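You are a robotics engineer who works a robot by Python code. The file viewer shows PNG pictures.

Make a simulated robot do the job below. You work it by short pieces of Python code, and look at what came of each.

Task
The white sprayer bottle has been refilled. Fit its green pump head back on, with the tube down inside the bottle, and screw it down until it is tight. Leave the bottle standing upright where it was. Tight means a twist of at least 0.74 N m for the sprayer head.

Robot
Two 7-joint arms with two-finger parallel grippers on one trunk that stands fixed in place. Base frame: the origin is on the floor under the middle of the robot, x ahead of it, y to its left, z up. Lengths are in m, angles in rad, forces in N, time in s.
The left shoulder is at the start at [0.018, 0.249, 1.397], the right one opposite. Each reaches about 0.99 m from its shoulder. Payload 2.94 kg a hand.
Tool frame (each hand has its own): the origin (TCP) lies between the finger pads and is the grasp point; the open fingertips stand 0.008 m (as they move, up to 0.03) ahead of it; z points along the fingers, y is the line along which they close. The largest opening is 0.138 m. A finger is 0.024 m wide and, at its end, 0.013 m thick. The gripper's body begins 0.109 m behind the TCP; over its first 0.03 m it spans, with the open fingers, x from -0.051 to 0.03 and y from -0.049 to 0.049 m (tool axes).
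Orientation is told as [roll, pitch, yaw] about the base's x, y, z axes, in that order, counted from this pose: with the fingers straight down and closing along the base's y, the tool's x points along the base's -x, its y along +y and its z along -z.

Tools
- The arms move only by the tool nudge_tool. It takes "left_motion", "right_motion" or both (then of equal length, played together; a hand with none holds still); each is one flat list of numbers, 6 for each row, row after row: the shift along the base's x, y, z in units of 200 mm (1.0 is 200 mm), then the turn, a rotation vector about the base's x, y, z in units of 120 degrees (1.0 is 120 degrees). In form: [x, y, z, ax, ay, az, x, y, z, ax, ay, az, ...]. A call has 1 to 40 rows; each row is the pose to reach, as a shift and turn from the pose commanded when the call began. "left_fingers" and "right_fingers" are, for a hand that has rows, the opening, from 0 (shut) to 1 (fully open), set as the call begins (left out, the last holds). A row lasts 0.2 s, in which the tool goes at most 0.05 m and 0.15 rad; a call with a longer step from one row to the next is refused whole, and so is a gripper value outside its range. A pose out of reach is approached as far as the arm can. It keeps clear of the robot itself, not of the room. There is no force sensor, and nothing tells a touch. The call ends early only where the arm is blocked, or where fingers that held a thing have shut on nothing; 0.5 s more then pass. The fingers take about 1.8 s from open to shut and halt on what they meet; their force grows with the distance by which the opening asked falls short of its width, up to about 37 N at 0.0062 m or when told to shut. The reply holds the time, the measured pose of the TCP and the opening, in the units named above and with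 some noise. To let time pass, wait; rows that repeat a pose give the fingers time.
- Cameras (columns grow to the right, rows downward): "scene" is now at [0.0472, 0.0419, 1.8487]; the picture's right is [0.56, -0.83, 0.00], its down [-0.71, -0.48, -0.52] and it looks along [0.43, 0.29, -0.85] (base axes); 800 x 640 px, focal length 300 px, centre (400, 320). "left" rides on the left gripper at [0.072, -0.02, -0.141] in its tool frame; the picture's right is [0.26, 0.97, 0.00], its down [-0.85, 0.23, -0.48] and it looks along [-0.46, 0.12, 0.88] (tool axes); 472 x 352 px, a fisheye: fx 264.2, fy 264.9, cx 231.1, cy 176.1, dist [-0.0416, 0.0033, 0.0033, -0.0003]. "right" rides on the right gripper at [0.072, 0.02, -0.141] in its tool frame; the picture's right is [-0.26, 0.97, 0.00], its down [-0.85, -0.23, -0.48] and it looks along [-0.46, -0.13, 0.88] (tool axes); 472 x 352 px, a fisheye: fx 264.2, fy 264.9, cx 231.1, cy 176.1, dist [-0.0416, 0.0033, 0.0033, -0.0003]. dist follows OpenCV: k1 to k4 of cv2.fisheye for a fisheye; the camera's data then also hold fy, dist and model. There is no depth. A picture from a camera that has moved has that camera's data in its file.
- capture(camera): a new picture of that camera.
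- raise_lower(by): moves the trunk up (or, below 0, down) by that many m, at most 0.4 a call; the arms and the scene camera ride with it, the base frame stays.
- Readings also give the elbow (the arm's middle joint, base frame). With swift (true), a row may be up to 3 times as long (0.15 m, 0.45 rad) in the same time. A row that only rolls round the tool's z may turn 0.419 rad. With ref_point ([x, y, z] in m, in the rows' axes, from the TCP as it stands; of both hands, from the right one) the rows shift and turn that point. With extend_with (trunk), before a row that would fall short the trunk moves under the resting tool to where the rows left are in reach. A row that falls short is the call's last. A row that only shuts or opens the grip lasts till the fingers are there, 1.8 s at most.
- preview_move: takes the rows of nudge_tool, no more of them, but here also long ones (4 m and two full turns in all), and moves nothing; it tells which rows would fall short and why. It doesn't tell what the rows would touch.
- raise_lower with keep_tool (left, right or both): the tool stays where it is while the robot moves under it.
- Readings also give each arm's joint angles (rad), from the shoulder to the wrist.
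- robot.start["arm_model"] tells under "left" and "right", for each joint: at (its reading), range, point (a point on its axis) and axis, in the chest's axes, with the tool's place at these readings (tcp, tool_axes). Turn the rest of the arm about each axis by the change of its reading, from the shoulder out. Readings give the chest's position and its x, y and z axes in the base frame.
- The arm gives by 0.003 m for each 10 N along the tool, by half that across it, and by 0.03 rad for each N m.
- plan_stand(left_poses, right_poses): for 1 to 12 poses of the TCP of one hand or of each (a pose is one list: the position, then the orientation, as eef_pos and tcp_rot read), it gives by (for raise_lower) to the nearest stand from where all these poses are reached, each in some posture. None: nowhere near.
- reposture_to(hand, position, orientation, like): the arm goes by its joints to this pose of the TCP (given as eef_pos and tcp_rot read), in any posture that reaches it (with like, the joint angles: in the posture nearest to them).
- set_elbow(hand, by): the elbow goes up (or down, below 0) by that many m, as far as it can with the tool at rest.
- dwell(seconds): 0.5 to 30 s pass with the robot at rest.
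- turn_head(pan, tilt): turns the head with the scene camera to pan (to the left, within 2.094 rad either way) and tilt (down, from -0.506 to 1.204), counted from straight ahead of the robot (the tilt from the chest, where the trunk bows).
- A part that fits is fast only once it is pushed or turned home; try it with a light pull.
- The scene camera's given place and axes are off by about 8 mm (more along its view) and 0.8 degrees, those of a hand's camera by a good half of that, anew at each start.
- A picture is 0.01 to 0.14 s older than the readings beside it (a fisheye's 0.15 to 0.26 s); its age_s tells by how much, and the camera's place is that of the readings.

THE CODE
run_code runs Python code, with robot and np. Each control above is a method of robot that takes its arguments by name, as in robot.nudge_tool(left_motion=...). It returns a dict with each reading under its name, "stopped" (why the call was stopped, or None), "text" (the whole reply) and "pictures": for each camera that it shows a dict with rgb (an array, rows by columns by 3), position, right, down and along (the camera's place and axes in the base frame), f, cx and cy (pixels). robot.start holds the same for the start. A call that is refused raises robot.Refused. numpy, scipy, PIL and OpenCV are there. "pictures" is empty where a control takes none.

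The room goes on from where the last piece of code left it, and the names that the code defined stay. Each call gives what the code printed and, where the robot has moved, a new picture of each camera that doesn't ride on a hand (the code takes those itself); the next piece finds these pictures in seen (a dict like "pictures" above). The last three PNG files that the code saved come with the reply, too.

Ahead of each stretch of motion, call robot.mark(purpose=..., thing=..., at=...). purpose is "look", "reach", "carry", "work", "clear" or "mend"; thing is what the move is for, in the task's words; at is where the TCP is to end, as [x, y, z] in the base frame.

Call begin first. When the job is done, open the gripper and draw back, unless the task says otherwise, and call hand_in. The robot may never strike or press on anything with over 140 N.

Request:
begin()

```text
The code runs in /workdir/runs/start0.
time_s: 0.0
left_eef_pos: [0.435, 0.5363, 1.3577]
left_tcp_rot: [0.0, -0.002, 0.0]
left_opening: 0.1379
left_joint angles: [-0.22, 2.182, 0.356, 1.773, 2.176, -1.529, 0.305]
left_elbow: [0.0756, 0.552, 1.6102]
right_eef_pos: [0.4286, 0.05, 1.357]
right_tcp_rot: [0.003, 0.0, 0.001]
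right_opening: 0.1382
right_joint angles: [1.89, 0.63, -1.264, 1.546, -1.189, 1.676, -1.796]
right_elbow: [0.3865, -0.2939, 1.5655]
trunk travel left (down, up): [-0.567, 0.167]
chest position: [0.0024, 0.001, 1.3967]
chest axes: [[1.0, 0.0, -0.0076], [0.0, 1.0, -0.0004], [0.0076, 0.0004, 1.0]]
head pan, tilt: [0.595, 1.025]
at 0 s; pictures: scene
```

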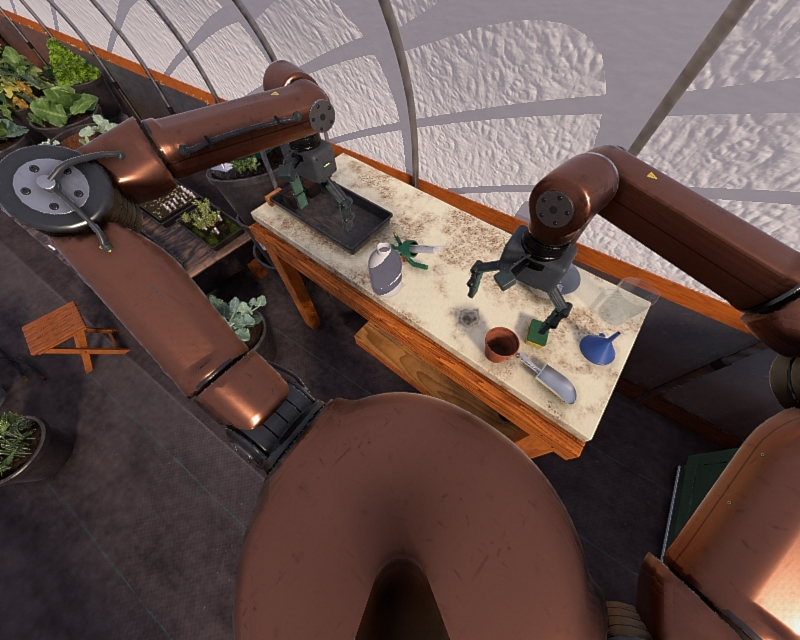

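```python
from PIL import Image
import cv2
print({k:v for k,v in robot.start.items() if k not in('pictures','text')})
def cap(c):
    r=robot.capture(camera=c)
    return r['pictures'][c]
S0=cap('scene');L0=cap('left');R0=cap('right')
print({k:v for k,v in S0.items() if k!='rgb'})
print({k:v for k,v in L0.items() if k!='rgb'})
def save(p,name,box=None,s=1):
    im=Image.fromarray(np.asarray(p['rgb']).astype(np.uint8))
    if box: im=im.crop(box)
    im=im.resize((int(im.width*s),int(im.height*s)),Image.LANCZOS)
    im.save(name)
save(S0,'s.png',(340,205,470,315),8)
save(L0,'l.png',None,2);save(R0,'r.png',None,2)
```

```text
{'stopped': None, 'time_s': 0.0, 'left_eef_pos': [0.435, 0.5363, 1.3577], 'left_tcp_rot': [0.0, -0.002, 0.0], 'left_opening': 0.1379, 'left_joint angles': [-0.22, 2.182, 0.356, 1.773, 2.176, -1.529, 0.305], 'left_elbow': [0.0756, 0.552, 1.6102], 'right_eef_pos': [0.4286, 0.05, 1.357], 'right_tcp_rot': [0.003, 0.0, 0.001], 'right_opening': 0.1382, 'right_joint angles': [1.89, 0.63, -1.264, 1.546, -1.189, 1.676, -1.796], 'right_elbow': [0.3865, -0.2939, 1.5655], 'trunk travel left (down, up)': [-0.567, 0.167], 'chest position': [0.0024, 0.001, 1.3967], 'chest axes': [[1.0, 0.0, -0.0076], [0.0, 1.0, -0.0004], [0.0076, 0.0004, 1.0]], 'head pan, tilt': [0.595, 1.025], 'arm_model': {'left': {'at': [-0.22061, 2.18114, 0.35657, 1.77308, 2.17608, -1.52926, 0.30526], 'range': [[-1.15192, 2.96706], [-0.40143, 2.56563], [-2.56563, 2.56563], [0.03491, 2.51327], [-2.86234, 2.86234], [-2.00713, 2.00713], [-3.00197, 3.00197]], 'point': [[0.0196, 0.1744, 0.0002], [0.0149, 0.2482, 0.0007], [0.0224, 0.3405, 0.0643], [0.0711, 0.5514, 0.2154], [0.1849, 0.5429, 0.2299], [0.4286, 0.5351, 0.2224], [0.4292, 0.5351, 0.1674]], 'axis': [[0.0001, -0.9552, -0.2959], [0.9758, 0.0647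, -0.2088], [-0.0667, -0.8214, -0.5664], [0.1456, 0.5535, -0.82], [-0.9536, 0.2994, 0.0328], [-0.2997, -0.954, -0.0033], [-0.0094, -0.0005, 1.0]], 'slides': [False, False, False, False, False, False, False], 'tcp': [0.431, 0.5352, -0.0346], 'tool_axes': [[-1.0, -0.001, -0.0094], [-0.001, 1.0, 0.0005], [0.0094, 0.0005, -1.0]]}, 'right': {'at': [1.88949, 0.63059, -1.26414, 1.54654, -1.18874, 1.67569, -1.79629], 'range': [[-1.15192, 2.96706], [-0.40143, 2.56563], [-2.56563, 2.56563], [0.03491, 2.51327], [-2.86234, 2.86234], [-2.00713, 2.00713], [-3.00197, 3.00197]], 'point': [[0.0196, -0.1754, 0.0001], [0.0404, -0.2409, 0.0275], [0.1413, -0.2659, 0.0701], [0.3829, -0.2934, 0.1727], [0.4357, -0.194, 0.1967], [0.4238, 0.0483, 0.2221], [0.4242, 0.0485, 0.1671]], 'axis': [[-0.0001, -0.9554, 0.2952], [0.3136, -0.2803, -0.9072], [0.8981, -0.2227, 0.3793], [-0.3921, -0.0147, 0.9198], [0.221, 0.9691, 0.1096], [-0.9748, 0.223, -0.0067], [0.0076, 0.0034, -1.0]], 'slides': [False, False, False, False, False, False, False], 'tcp': [0.4257, 0.0492, -0.0349], 'tool_axes': [[-1.0, -0.0006, -0.0076], [-0.0006, 1.0, 0.0034], [0.0076, 0.0034, -1.0]]}}}
{'position': array([0.0472, 0.0419, 1.8487]), 'right': array([ 5.610e-01, -8.278e-01,  2.000e-04]), 'down': array([-0.7071, -0.4793, -0.5198]), 'along': array([ 0.4304,  0.2915, -0.8543]), 'f': 300.5, 'cx': 400.0, 'cy': 320.0, 'age_s': 0.032}
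{'position': array([0.3621, 0.5175, 1.4986]), 'right': array([-0.2624,  0.9649,  0.001 ]), 'down': array([0.8482, 0.2303, 0.477 ]), 'along': array([ 0.4601,  0.126 , -0.8788]), 'f': 264.2, 'cx': 231.1, 'cy': 176.1, 'fy': 264.9, 'dist': array([-0.0416,  0.0033,  0.0033, -0.0003]), 'model': 'fisheye', 'age_s': 0.182}
at 0 s; pictures: s.png, l.png, r.png
```

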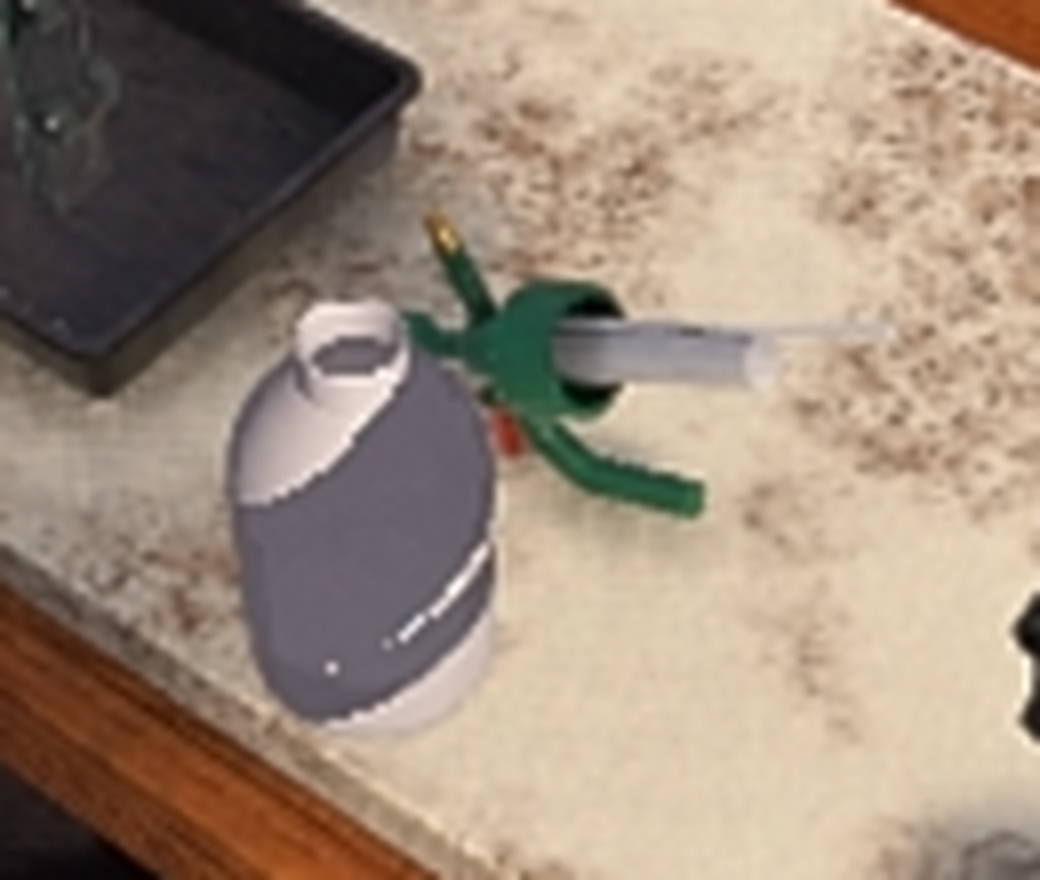

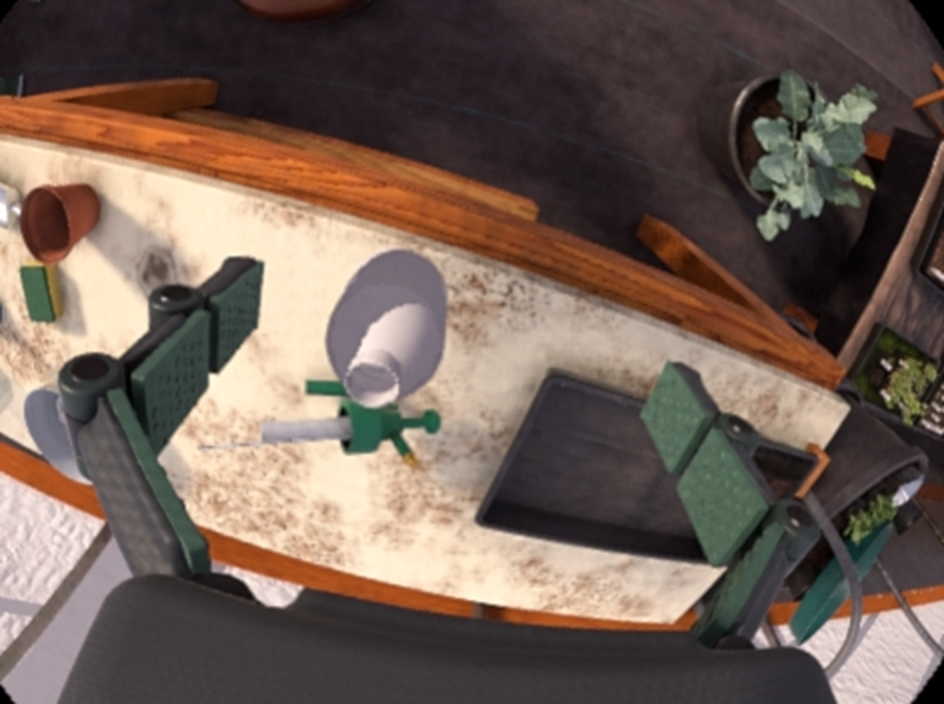

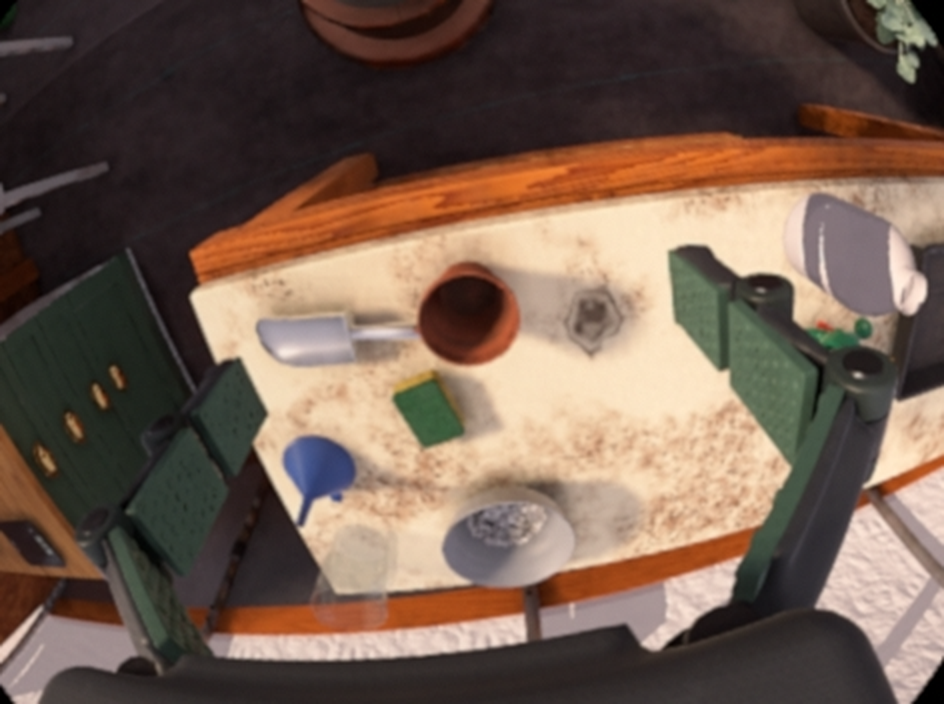

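```python
from scipy.spatial.transform import Rotation as Rot
from scipy.optimize import least_squares
from PIL import ImageDraw
def ray(p,u,v):
    if p.get('model')=='fisheye':
        K=np.array([[p['f'],0,p['cx']],[0,p['fy'],p['cy']],[0,0,1.]])
        x,y=cv2.fisheye.undistortPoints(np.array([[[u,v]]],float),K,np.array(p['dist'],float)).ravel()
    else:
        x=(u-p['cx'])/p['f'];y=(v-p['cy'])/p['f']
    d=np.array(p['along'])+x*np.array(p['right'])+y*np.array(p['down'])
    return np.array(p['position']),d/np.linalg.norm(d)
def proj(p,P):
    P=np.atleast_2d(P)-np.array(p['position'])
    x=P@np.array(p['right']);y=P@np.array(p['down']);z=P@np.array(p['along'])
    if p.get('model')=='fisheye':
        r=np.hypot(x,y)+1e-12;th=np.arctan2(r,z);k=p['dist']
        td=th*(1+k[0]*th**2+k[1]*th**4+k[2]*th**6+k[3]*th**8)
        return np.stack([p['cx']+p['f']*td*x/r,p['cy']+p['fy']*td*y/r],1)
    return np.stack([p['cx']+p['f']*x/z,p['cy']+p['f']*y/z],1)
def tri(*obs):
    A=np.zeros((3,3));b=np.zeros(3);rs=[]
    for p,u,v in obs:
        o,d=ray(p,u,v);M=np.eye(3)-np.outer(d,d);A+=M;b+=M@o;rs.append((o,M))
    X=np.linalg.solve(A,b)
    return X.round(4),[round(float(np.linalg.norm(M@(X-o))),4) for o,M in rs]
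def onz(p,u,v,z):
    o,d=ray(p,u,v);return (o+d*(z-o[2])/d[2]).round(4)
def zoom(p,name,box,s,pts=None,lines=None,grid=10):
    im=Image.fromarray(np.asarray(p['rgb']).astype(np.uint8)).crop(box)
    im=im.resize((int(im.width*s),int(im.height*s)),Image.BICUBIC)
    d=ImageDraw.Draw(im)
    T=lambda u,v:((u-box[0]+.5)*s,(v-box[1]+.5)*s)
    if grid:
        for u in range((box[0]//grid+1)*grid,box[2],grid):
            x,_=T(u,0);d.line([(x,0),(x,8)],fill='yellow');d.text((x-8,10),str(u),fill='red')
            for v in range((box[1]//grid+1)*grid,box[3],grid):
                x,y=T(u,v);d.ellipse([x-1,y-1,x+1,y+1],fill='cyan')
        for v in range((box[1]//grid+1)*grid,box[3],grid):
            _,y=T(0,v);d.line([(0,y),(8,y)],fill='yellow');d.text((10,y-5),str(v),fill='red')
    if pts is not None:
        for u,v in proj(p,np.array(pts)):
            x,y=T(u,v);d.ellipse([x-2,y-2,x+2,y+2],fill='magenta')
    if lines is not None:
        for l in lines:
            d.line([T(u,v) for u,v in proj(p,np.array(l))],fill='red',width=1)
    im.save(name)
zoom(S0,'s.png',(360,225,460,305),11)
zoom(L0,'l.png',(90,115,240,245),8)
zoom(R0,'r.png',(380,85,472,195),8)
```

```text
at 0 s; pictures: s.png, l.png, r.png
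```

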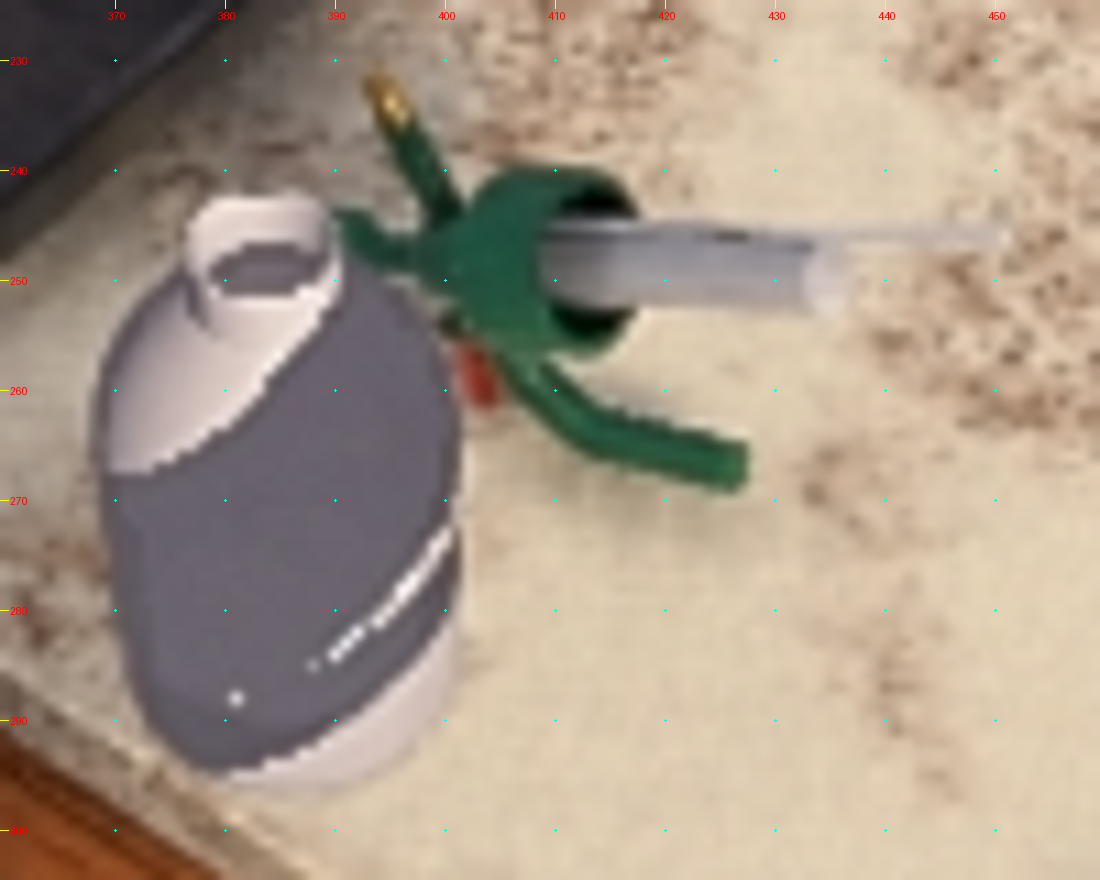

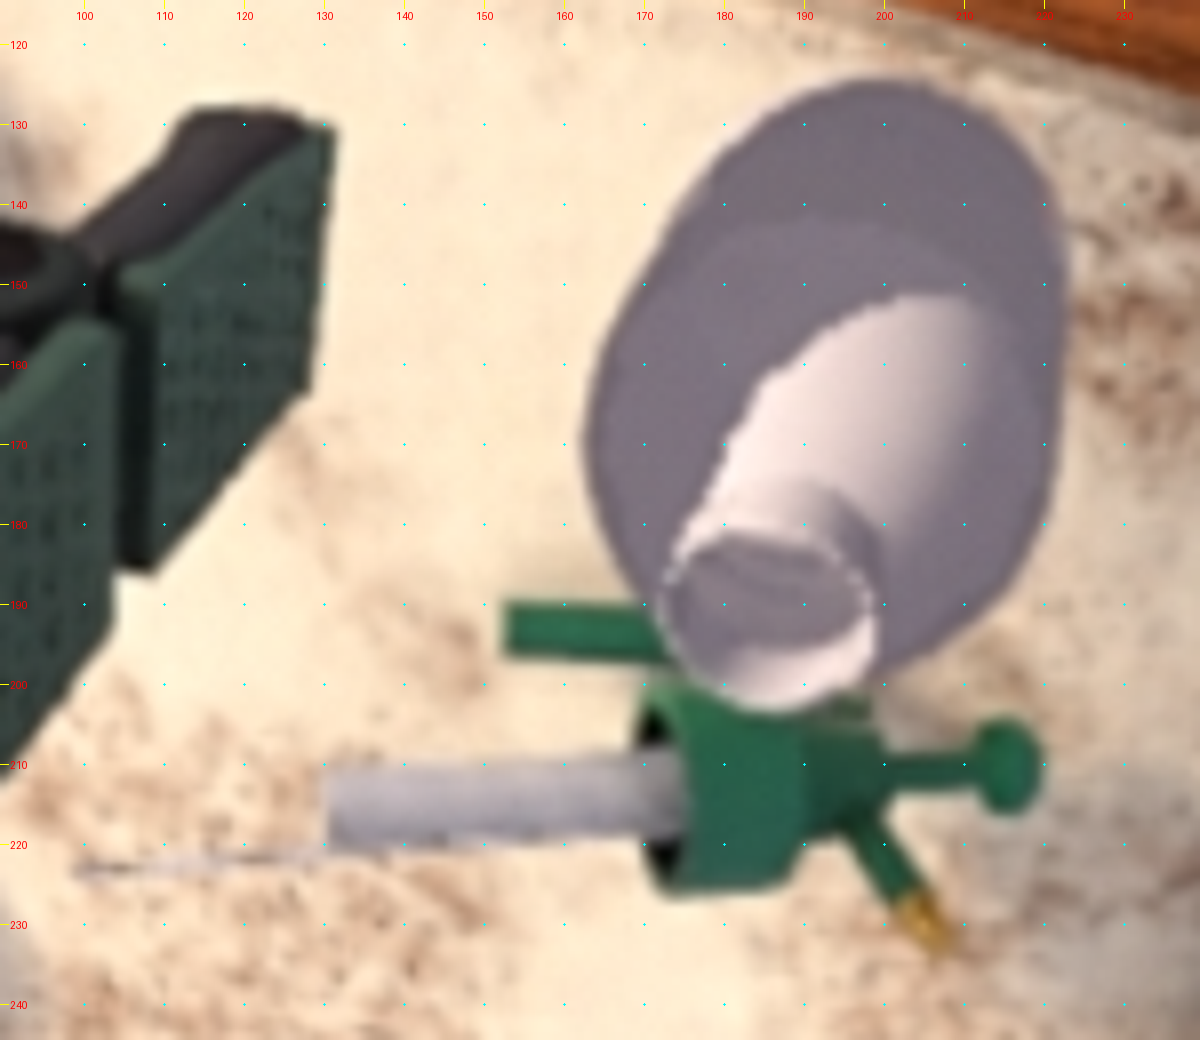

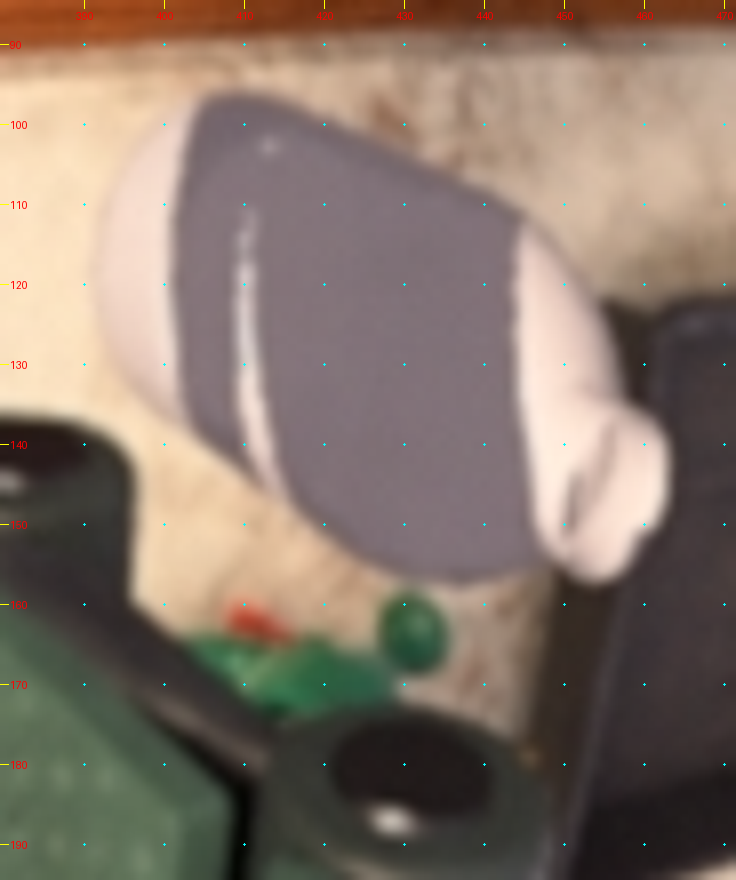

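```python
print('mouth',tri((S0,383.4,246.8),(L0,185.6,192.0),(R0,456.3,146.8)))
print('mouth LR',tri((L0,185.6,192.0),(R0,456.3,146.8)))
print('knob',tri((L0,215.3,210.2),(R0,431,163.5)))
print('nozzle tip',tri((S0,393.5,231.5),(L0,207,232.8)), tri((L0,207,232.8),(R0,446,179)))
print('barrel end',tri((S0,434.5,250),(L0,131,215.5)))
print('tube end',tri((S0,451,246),(L0,98.5,223.2)))
print('handle end',tri((S0,427,267),(L0,152.5,193.2)))
print('cap rim',tri((S0,413,248.5),(L0,172.3,213)))
# table corners
save(S0,'s.png',(240,140,680,470),3)
zoom(L0,'l.png',(220,160,472,330),5)
zoom(R0,'r.png',(80,110,330,330),5)
```

```text
mouth (array([0.6168, 0.5024, 1.1162]), [0.0066, 0.004, 0.003])
mouth LR (array([0.6141, 0.5047, 1.1159]), [0.0009, 0.0009])
knob (array([0.7641, 0.5844, 0.94  ]), [0.0011, 0.0011])
nozzle tip (array([0.779 , 0.5707, 1.0232]), [0.0043, 0.0043]) (array([0.7613, 0.569 , 1.0367]), [0.0002, 0.0002])
barrel end (array([0.7759, 0.3841, 1.0315]), [0.0048, 0.0048])
tube end (array([0.7736, 0.3222, 1.0891]), [0.004, 0.004])
handle end (array([0.7785, 0.4093, 0.9184]), [0.0058, 0.0058])
cap rim (array([0.7761, 0.4777, 0.9848]), [0.0059, 0.0059])
at 0 s; pictures: s.png, l.png, r.png
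```

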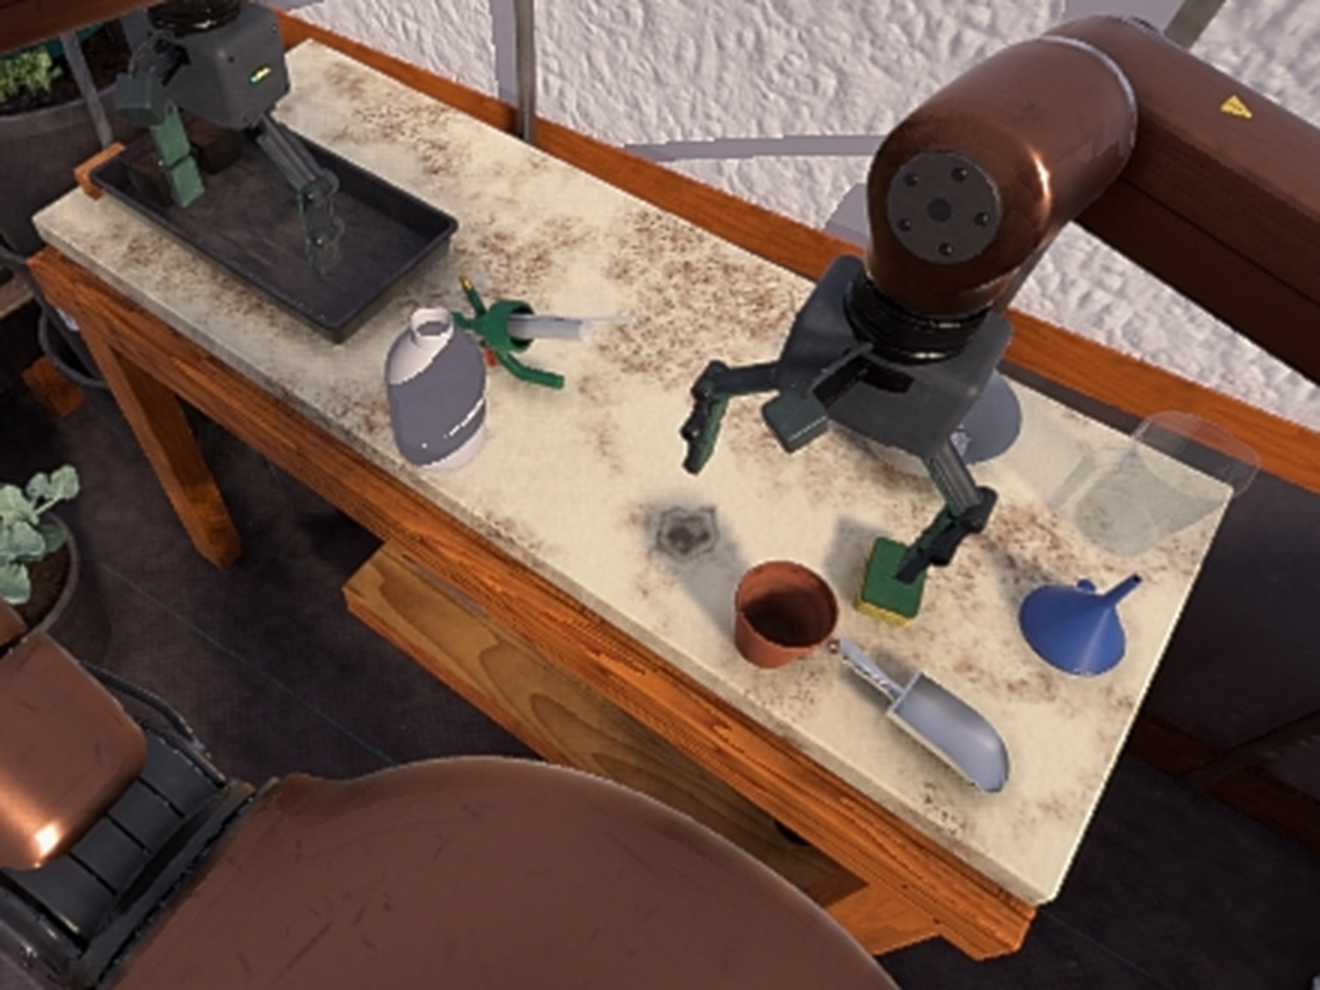

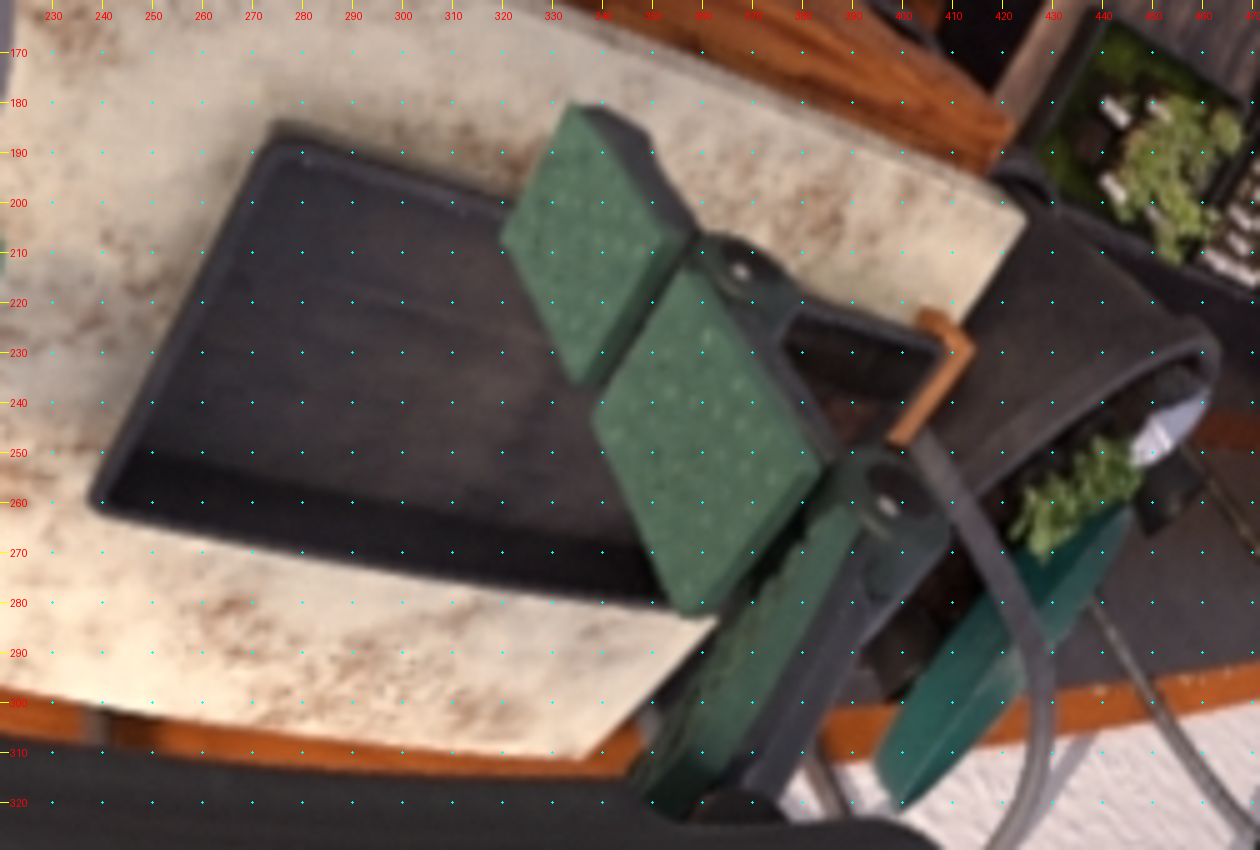

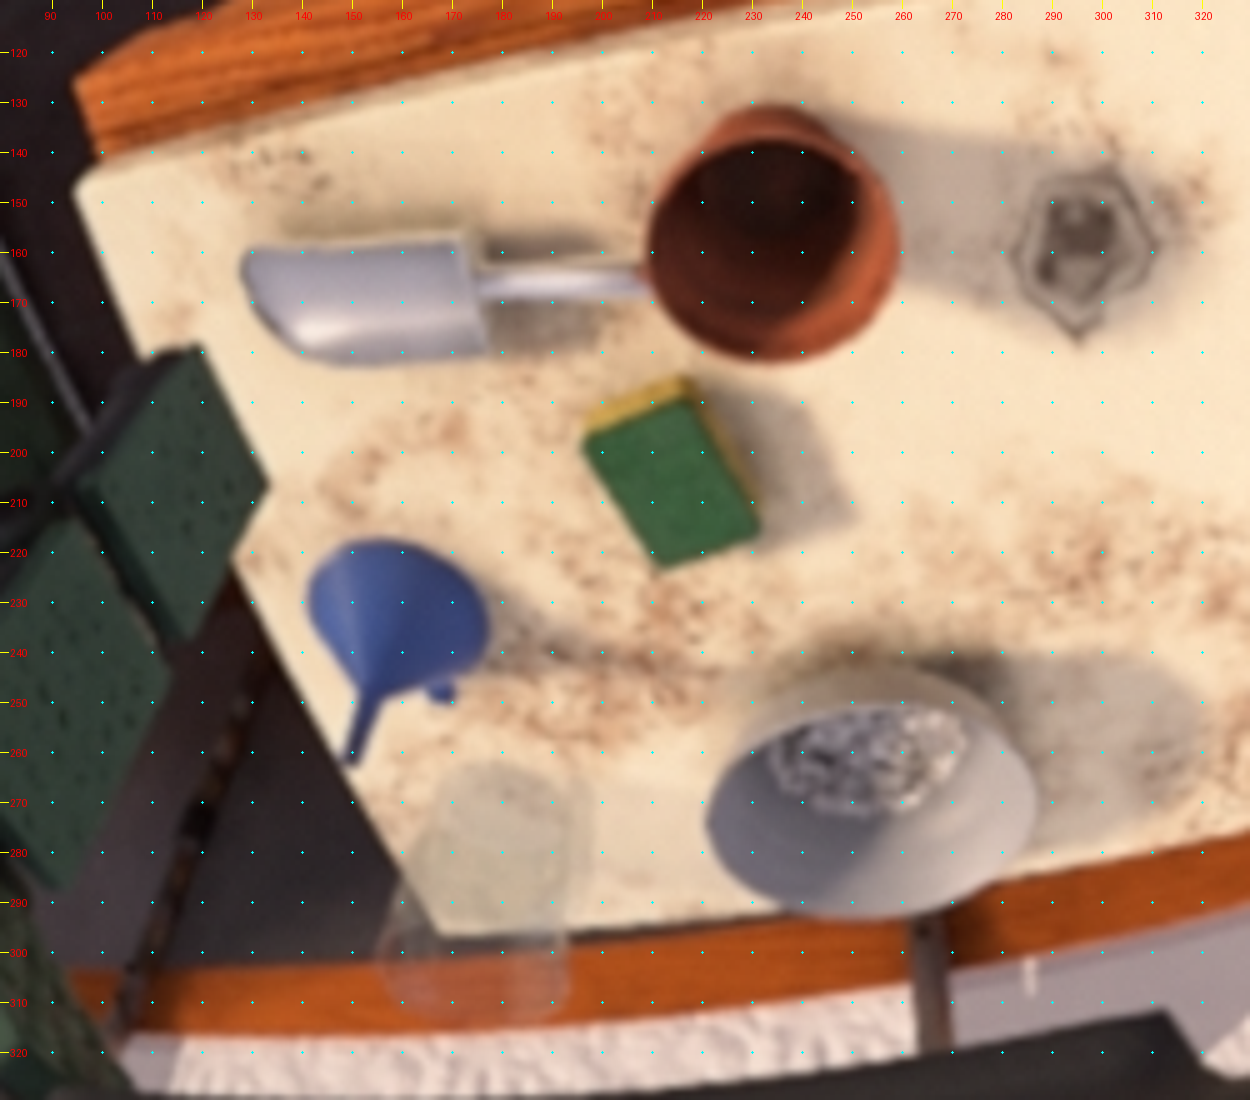

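```python
print(tri((S0,250.6,211.9),(L0,425,203)))
print(tri((S0,342.3,152.9),(L0,336,311)))
print(tri((S0,591.9,436.6),(R0,94.5,147.5)))
print(tri((S0,650.9,302.3),(R0,167,296.5)))
def ortho(p,z,xr=(0.45,1.1),yr=(-0.1,0.9),res=0.001):
    xs=np.arange(xr[1],xr[0],-res);ys=np.arange(yr[1],yr[0],-res)
    X,Y=np.meshgrid(xs,ys,indexing='ij')
    uv=proj(p,np.stack([X.ravel(),Y.ravel(),np.full(X.size,z)],1)).reshape(*X.shape,2).astype(np.float32)
    return cv2.remap(np.asarray(p['rgb']).astype(np.uint8),uv[...,0],uv[...,1],cv2.INTER_CUBIC)
for p,n in((S0,'s'),(L0,'l'),(R0,'r')):
    Image.fromarray(ortho(p,0.90)).save(n+'.png')
```

```text
(array([0.5491, 1.1268, 1.0256]), [0.0032, 0.0032])
(array([1.4108, 1.4081, 0.7731]), [0.0013, 0.0013])
(array([ 0.4771, -0.3116,  0.9591]), [0.0038, 0.0038])
(array([ 1.0691, -0.3643,  0.948 ]), [0.0047, 0.0047])
at 0 s; pictures: s.png, l.png, r.png
```

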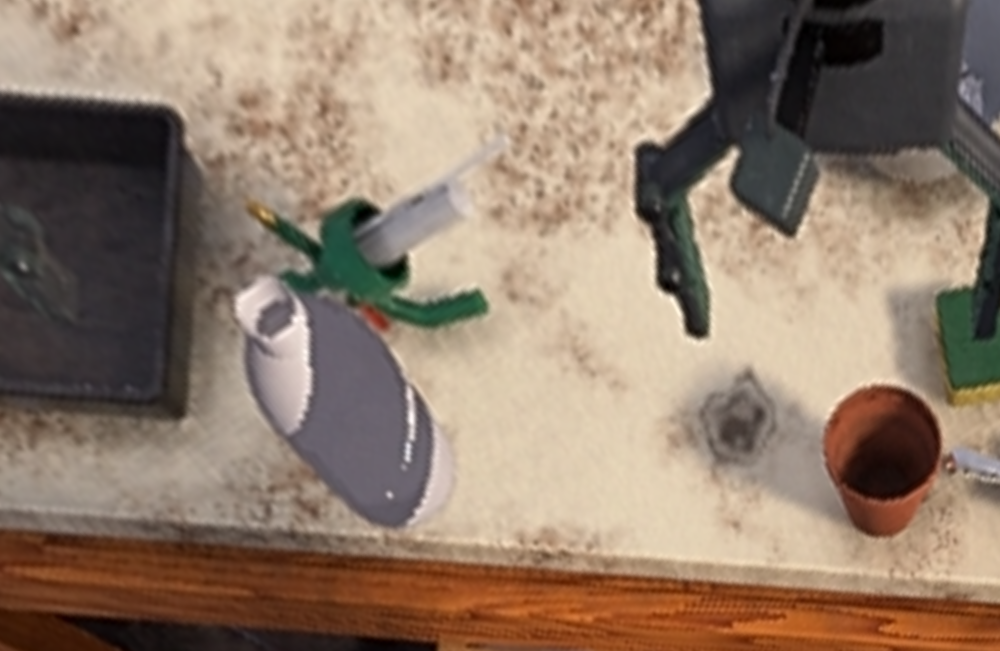

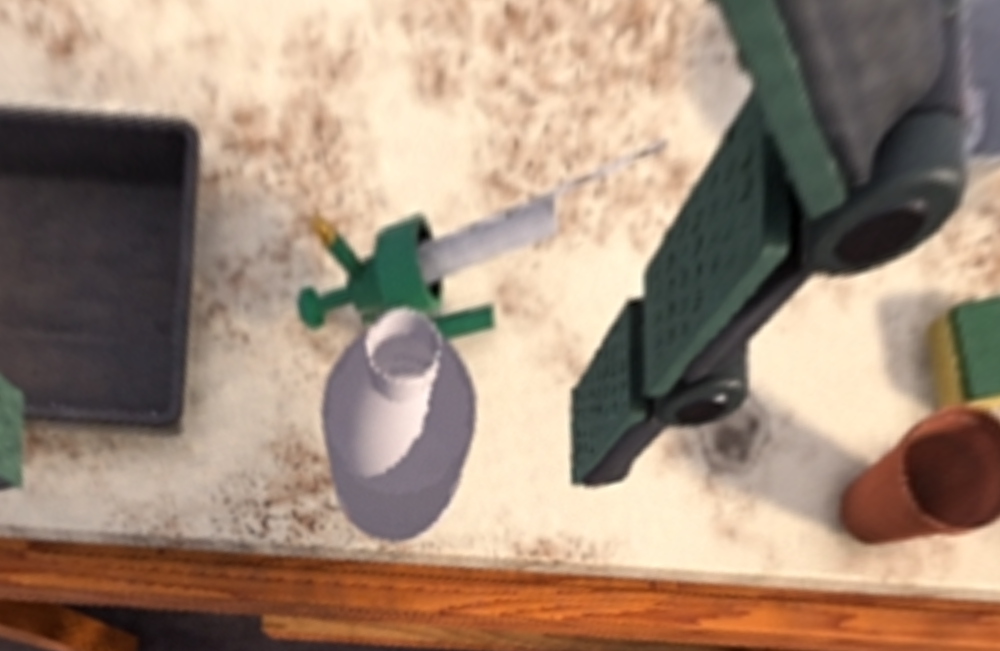

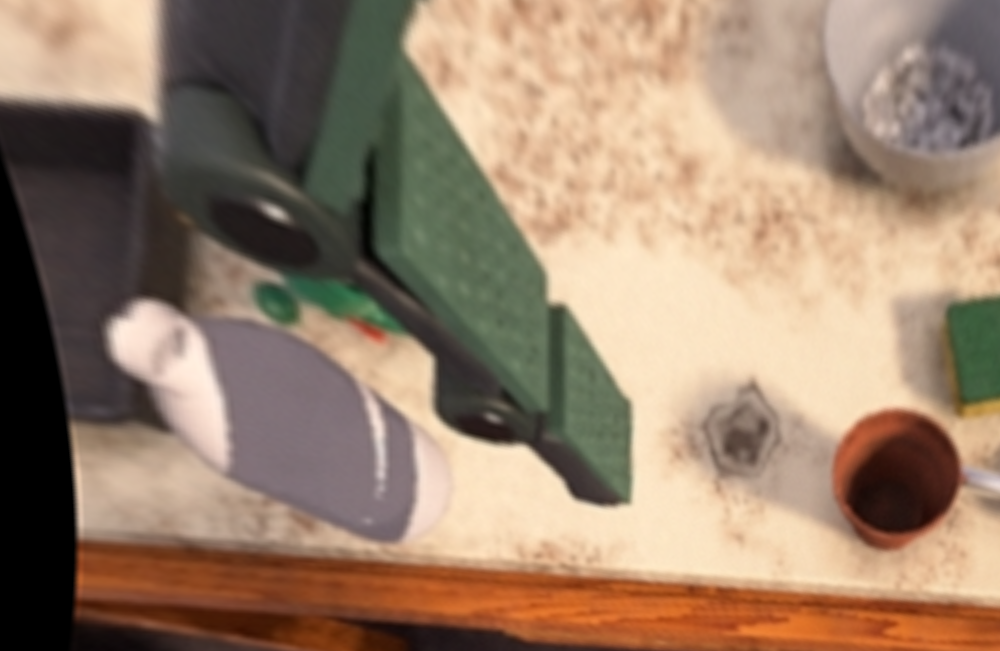

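```python
def capavg(c,n=5):
    ps=[cap(c) for _ in range(n)]
    p=dict(ps[-1]);p['rgb']=np.mean([np.asarray(q['rgb'],float) for q in ps],0)
    for k in('position','right','down','along'): p[k]=np.mean([np.array(q[k]) for q in ps],0)
    p['cam']=c
    return p
S0=capavg('scene');L0=capavg('left');R0=capavg('right')
def hp(im):
    g=cv2.cvtColor(im,cv2.COLOR_RGB2GRAY).astype(np.float32)
    return cv2.GaussianBlur(g,(0,0),2)-cv2.GaussianBlur(g,(0,0),10)
def tmask(im):
    im=cv2.GaussianBlur(im,(0,0),2).astype(float)
    r,g,b=im[...,0],im[...,1],im[...,2]
    return (r>110)&(g>80)&(r>=g)&(g>b+3)&(r-b<95)
def matches(p,q,z,xr=(0.5,1.15),yr=(-0.35,1.15),h=24,w=28,step=24,thr=0.8):
    A=ortho(p,z,xr,yr);B=ortho(q,z,xr,yr);a=hp(A);b=hp(B);ma=tmask(A);mb=tmask(B);out=[]
    for i in range(h+w,a.shape[0]-h-w,step):
        for j in range(h+w,a.shape[1]-h-w,step):
            t=a[i-h:i+h+1,j-h:j+h+1]
            if ma[i-h-4:i+h+5,j-h-4:j+h+5].mean()<0.995 or t.std()<3: continue
            r=cv2.matchTemplate(b[i-h-w:i+h+w+1,j-h-w:j+h+w+1],t,cv2.TM_CCOEFF_NORMED)
            _,m,_,(x,y)=cv2.minMaxLoc(r)
            if m<thr or x in(0,2*w) or y in(0,2*w): continue
            I,J=i+y-w,j+x-w
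            if mb[I-h:I+h+1,J-h:J+h+1].mean()<0.995: continue
            dx=.5*(r[y,x-1]-r[y,x+1])/(r[y,x-1]-2*m+r[y,x+1]);dy=.5*(r[y-1,x]-r[y+1,x])/(r[y-1,x]-2*m+r[y+1,x])
            P=[xr[1]-i*.001,yr[1]-j*.001,z];Q=[xr[1]-(I+dy)*.001,yr[1]-(J+dx)*.001,z]
            out.append((proj(p,np.array(P))[0],proj(q,np.array(Q))[0]))
    return out
M=[(S0,L0,matches(S0,L0,.91)),(S0,R0,matches(S0,R0,.91)),(L0,R0,matches(L0,R0,.91))]
print([len(m[2]) for m in M])
def corr(p,c):
    B=np.stack([p['right'],p['down'],p['along']],1)
    q=dict(p);q['position']=np.array(p['position'])+B@c[:3]
    B2=B@Rot.from_rotvec(c[3:]).as_matrix()
    q['right'],q['down'],q['along']=B2.T
    return q
def rays(p,uv):
    uv=np.asarray(uv,float)
    if p.get('model')=='fisheye':
        K=np.array([[p['f'],0,p['cx']],[0,p['fy'],p['cy']],[0,0,1.]])
        xy=cv2.fisheye.undistortPoints(uv[None].copy(),K,np.array(p['dist'],float))[0]
    else: xy=(uv-[p['cx'],p['cy']])/p['f']
    return np.array(p['along'])+xy[:,:1]*p['right']+xy[:,1:]*p['down']
def onzs(p,uv,z):
    d=rays(p,uv);return p['position']+d*((z-p['position'][2])/d[:,2:3])
idx={'scene':0,'left':1,'right':2}
sig=np.array([[.004,.004,.007,.008,.008,.008],[.0025,.0025,.004,.005,.005,.005],[.0025,.0025,.004,.005,.005,.005]])
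def res(x):
    C=x[:18].reshape(3,6);r=[(C/sig).ravel()]
    for p,q,m in M:
        if not m: continue
        m=np.array(m);pc=corr(p,C[idx[p['cam']]]);qc=corr(q,C[idx[q['cam']]])
        r.append(((proj(pc,onzs(qc,m[:,1],x[18]))-m[:,0])/0.5).ravel())
    return np.concatenate(r)
o=least_squares(res,np.r_[np.zeros(18),.91],loss='soft_l1',x_scale=0.01)
C=o.x[:18].reshape(3,6);print(C.round(4),o.x[18],np.median(abs(o.fun[18:])))
print(np.sqrt(np.diag(np.linalg.inv(o.jac.T@o.jac))).round(4))
cc=lambda p:corr(p,C[idx[p['cam']]])
S,L,R=cc(S0),cc(L0),cc(R0)
print('mouth',tri((S,383.4,246.8),(L,185.6,192.0),(R,456.3,146.8)))
print('knob',tri((L,215.3,210.2),(R,431,163.5)))
print('nozzle tip',tri((S,393.5,231.5),(L,207,232.8)))
print('barrel end',tri((S,434.5,250),(L,131,215.5)))
print('tube end',tri((S,451,246),(L,98.5,223.2)))
print('handle end',tri((S,427,267),(L,152.5,193.2)))
print('cap rim',tri((S,413,248.5),(L,172.3,213)))
zoom(S0,'s.png',(360,225,460,305),11)
zoom(L0,'l.png',(90,115,240,245),8)
```

```text
[215, 157, 118]
[[-0.0006  0.0015 -0.0135 -0.0091 -0.0019 -0.0011]
 [-0.0006 -0.0015 -0.0028  0.001  -0.012   0.0031]
 [ 0.0026  0.0016  0.0073  0.0013 -0.0046 -0.0038]] 0.9005751702030176 0.12265651461405014
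[0.0027 0.0029 0.0067 0.0015 0.0025 0.0033 0.0025 0.0024 0.0047 0.0015
 0.0023 0.0034 0.0034 0.0023 0.0046 0.0014 0.0022 0.0034 0.0075]
mouth (array([0.6145, 0.4976, 1.1131]), [0.0004, 0.0002, 0.0005])
knob (array([0.7619, 0.5747, 0.9406]), [0.0004, 0.0004])
nozzle tip (array([0.7627, 0.5606, 1.0347]), [0.0006, 0.0006])
barrel end (array([0.7638, 0.3773, 1.0389]), [0.0004, 0.0004])
tube end (array([0.7622, 0.3162, 1.0957]), [0.0001, 0.0001])
handle end (array([0.7664, 0.4014, 0.926 ]), [0.0004, 0.0004])
cap rim (array([0.7629, 0.4696, 0.9934]), [0.0008, 0.0008])
at 0 s; pictures: s.png, l.png
```

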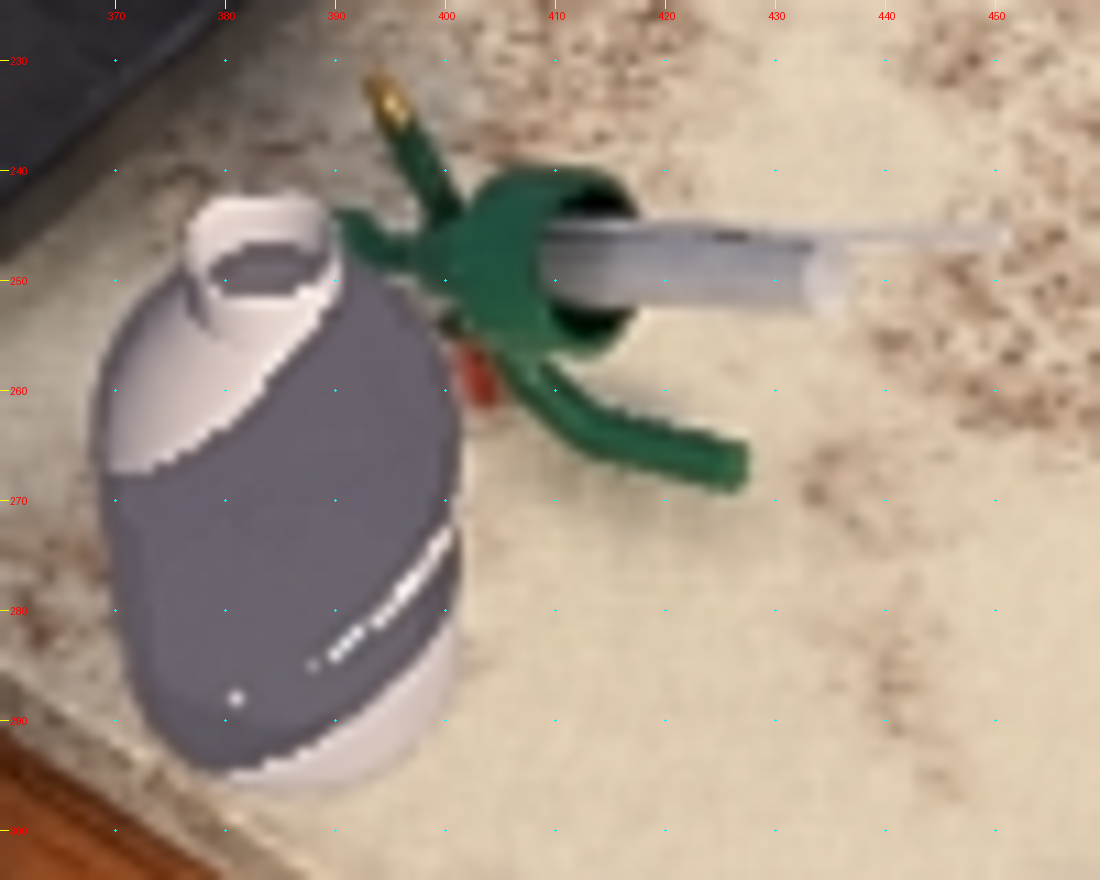

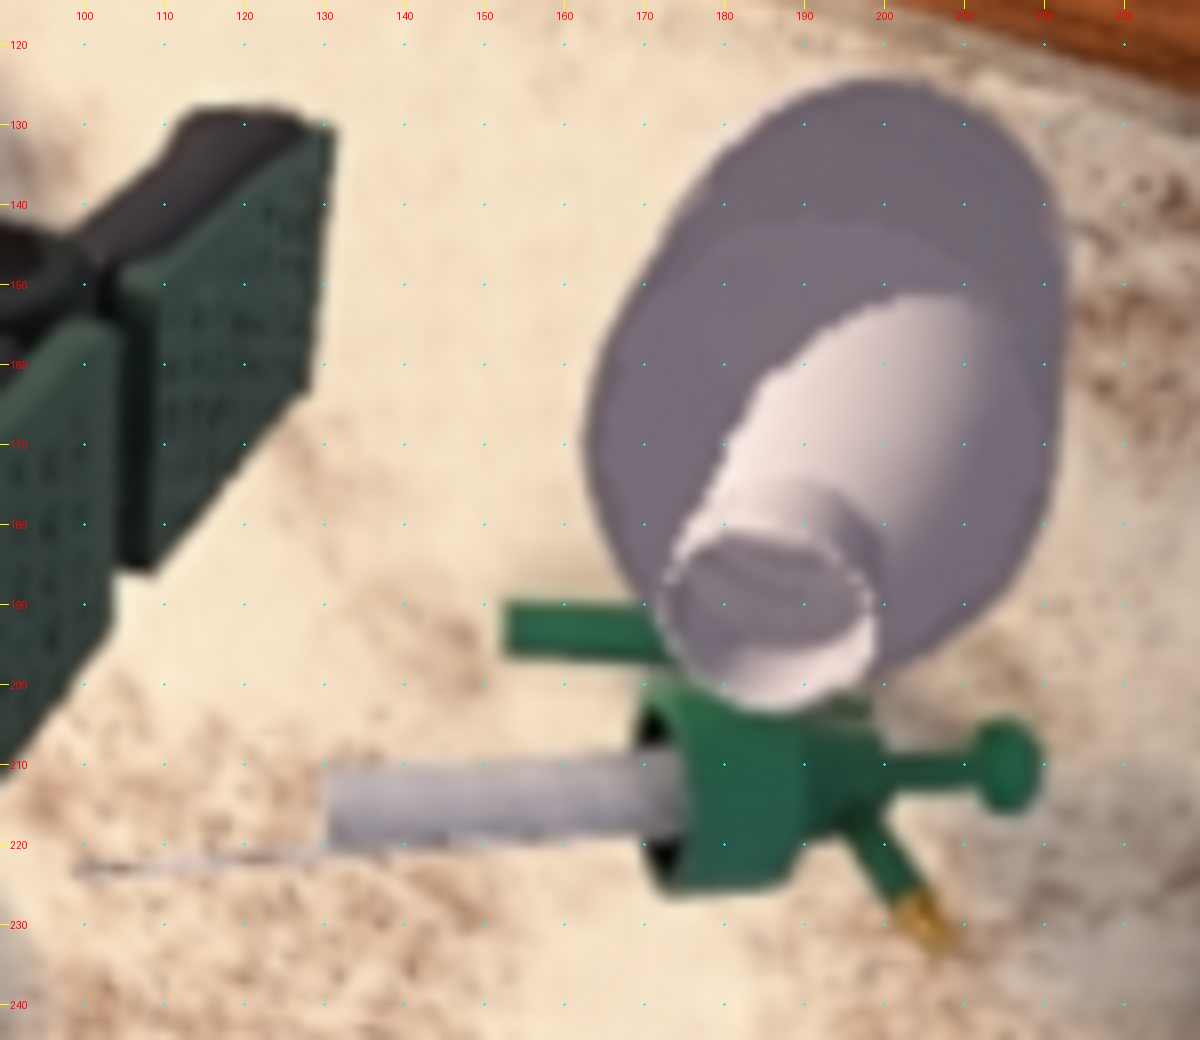

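```python
R00=np.diag([-1.,1,-1])
def rpy2R(r): return Rot.from_euler('xyz',r).as_matrix()@R00
def R2rpy(Rm): return Rot.from_matrix(Rm@R00.T).as_euler('xyz')
def unit(v): v=np.array(v,float);return v/np.linalg.norm(v)
def Rzx(z,x):
    z=unit(z);x=np.array(x,float);x=unit(x-z*(x@z));return np.stack([x,np.cross(z,x),z],1)
def pose(p,Rm): return [float(v) for v in np.r_[p,R2rpy(Rm)]]
import warnings;warnings.filterwarnings('ignore')
def ps(**k):
    try:
        r=robot.plan_stand(**k);return r['text']
    except robot.Refused as e: return 'REF '+str(e)
G=np.array([0.763,0.487,0.985])
for b in (30,45,63.5,90):
    for s in(1,-1):
        B=np.radians(b);Rm=Rzx([0,-np.cos(B),-np.sin(B)],s*np.array([0,-np.sin(B),np.cos(B)]))
        print(b,s,ps(left_poses=[pose(G,Rm)]))
for x in (0.7,0.8,0.9,1.0,1.1):
    print(x,ps(left_poses=[pose([x,0.25,0.985],R00)]))
for az in (30,45,60,80):
    for s in(1,-1):
        A=np.radians(az);Rm=Rzx([np.cos(A),np.sin(A),0],[0,0,s])
        print('R',az,s,ps(right_poses=[pose([0.6145,0.4976,0.97],Rm)]))
```

```text
30 1 by: None
30 -1 by: None
45 1 by: None
45 -1 by: None
63.5 1 by: None
63.5 -1 by: None
90 1 by: None
90 -1 by: None
0.7 by: -0.3
0.8 by: None
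0.9 by: None
1.0 by: None
1.1 by: None
R 30 1 by: -0.4
R 30 -1 by: -0.4
R 45 1 by: -0.4
R 45 -1 by: -0.4
R 60 1 by: -0.4
R 60 -1 by: -0.4
R 80 1 by: -0.4
R 80 -1 by: -0.4
at 0 s; pictures: scene
```

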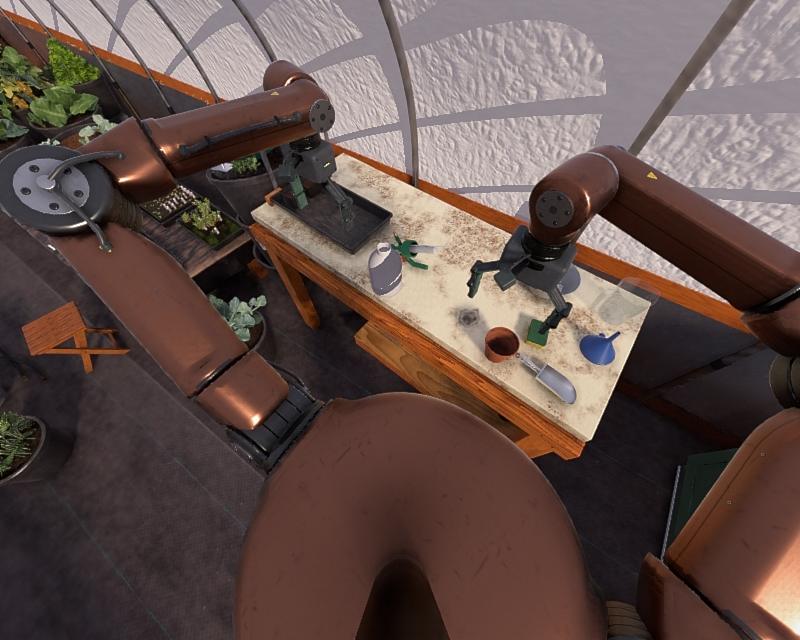

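```python
zoom(L0,'l.png',(0,110,160,310),6)
zoom(S0,'s.png',(455,200,595,345),8)
zoom(L0,'r.png',(300,165,440,335),6)
for z in (0.8,0.9,1.0,1.1,1.2,1.3,1.4,1.5):
    lo,hi=0.9,1.3
    for i in range(7):
        m=(lo+hi)/2;t=ps(left_poses=[pose([m,0.25,z],Rzx([1,0,0],[0,0,1]))])
        if 'None' in t: hi=m
        else: lo=m;best=t
    print(z,lo,best)
```

```text
0.8 1.1 by: -0.5
0.9 1.1031250000000001 by: -0.5
1.0 1.096875 by: -0.5
1.1 1.0718750000000001 by: -0.5
1.2 1.03125 by: -0.5
1.3 0.9906250000000001 by: -0.3
1.4 0.971875 by: 0.0
1.5 0.96875 by: 0.1
at 0 s; pictures: scene, l.png, s.png, r.png
```

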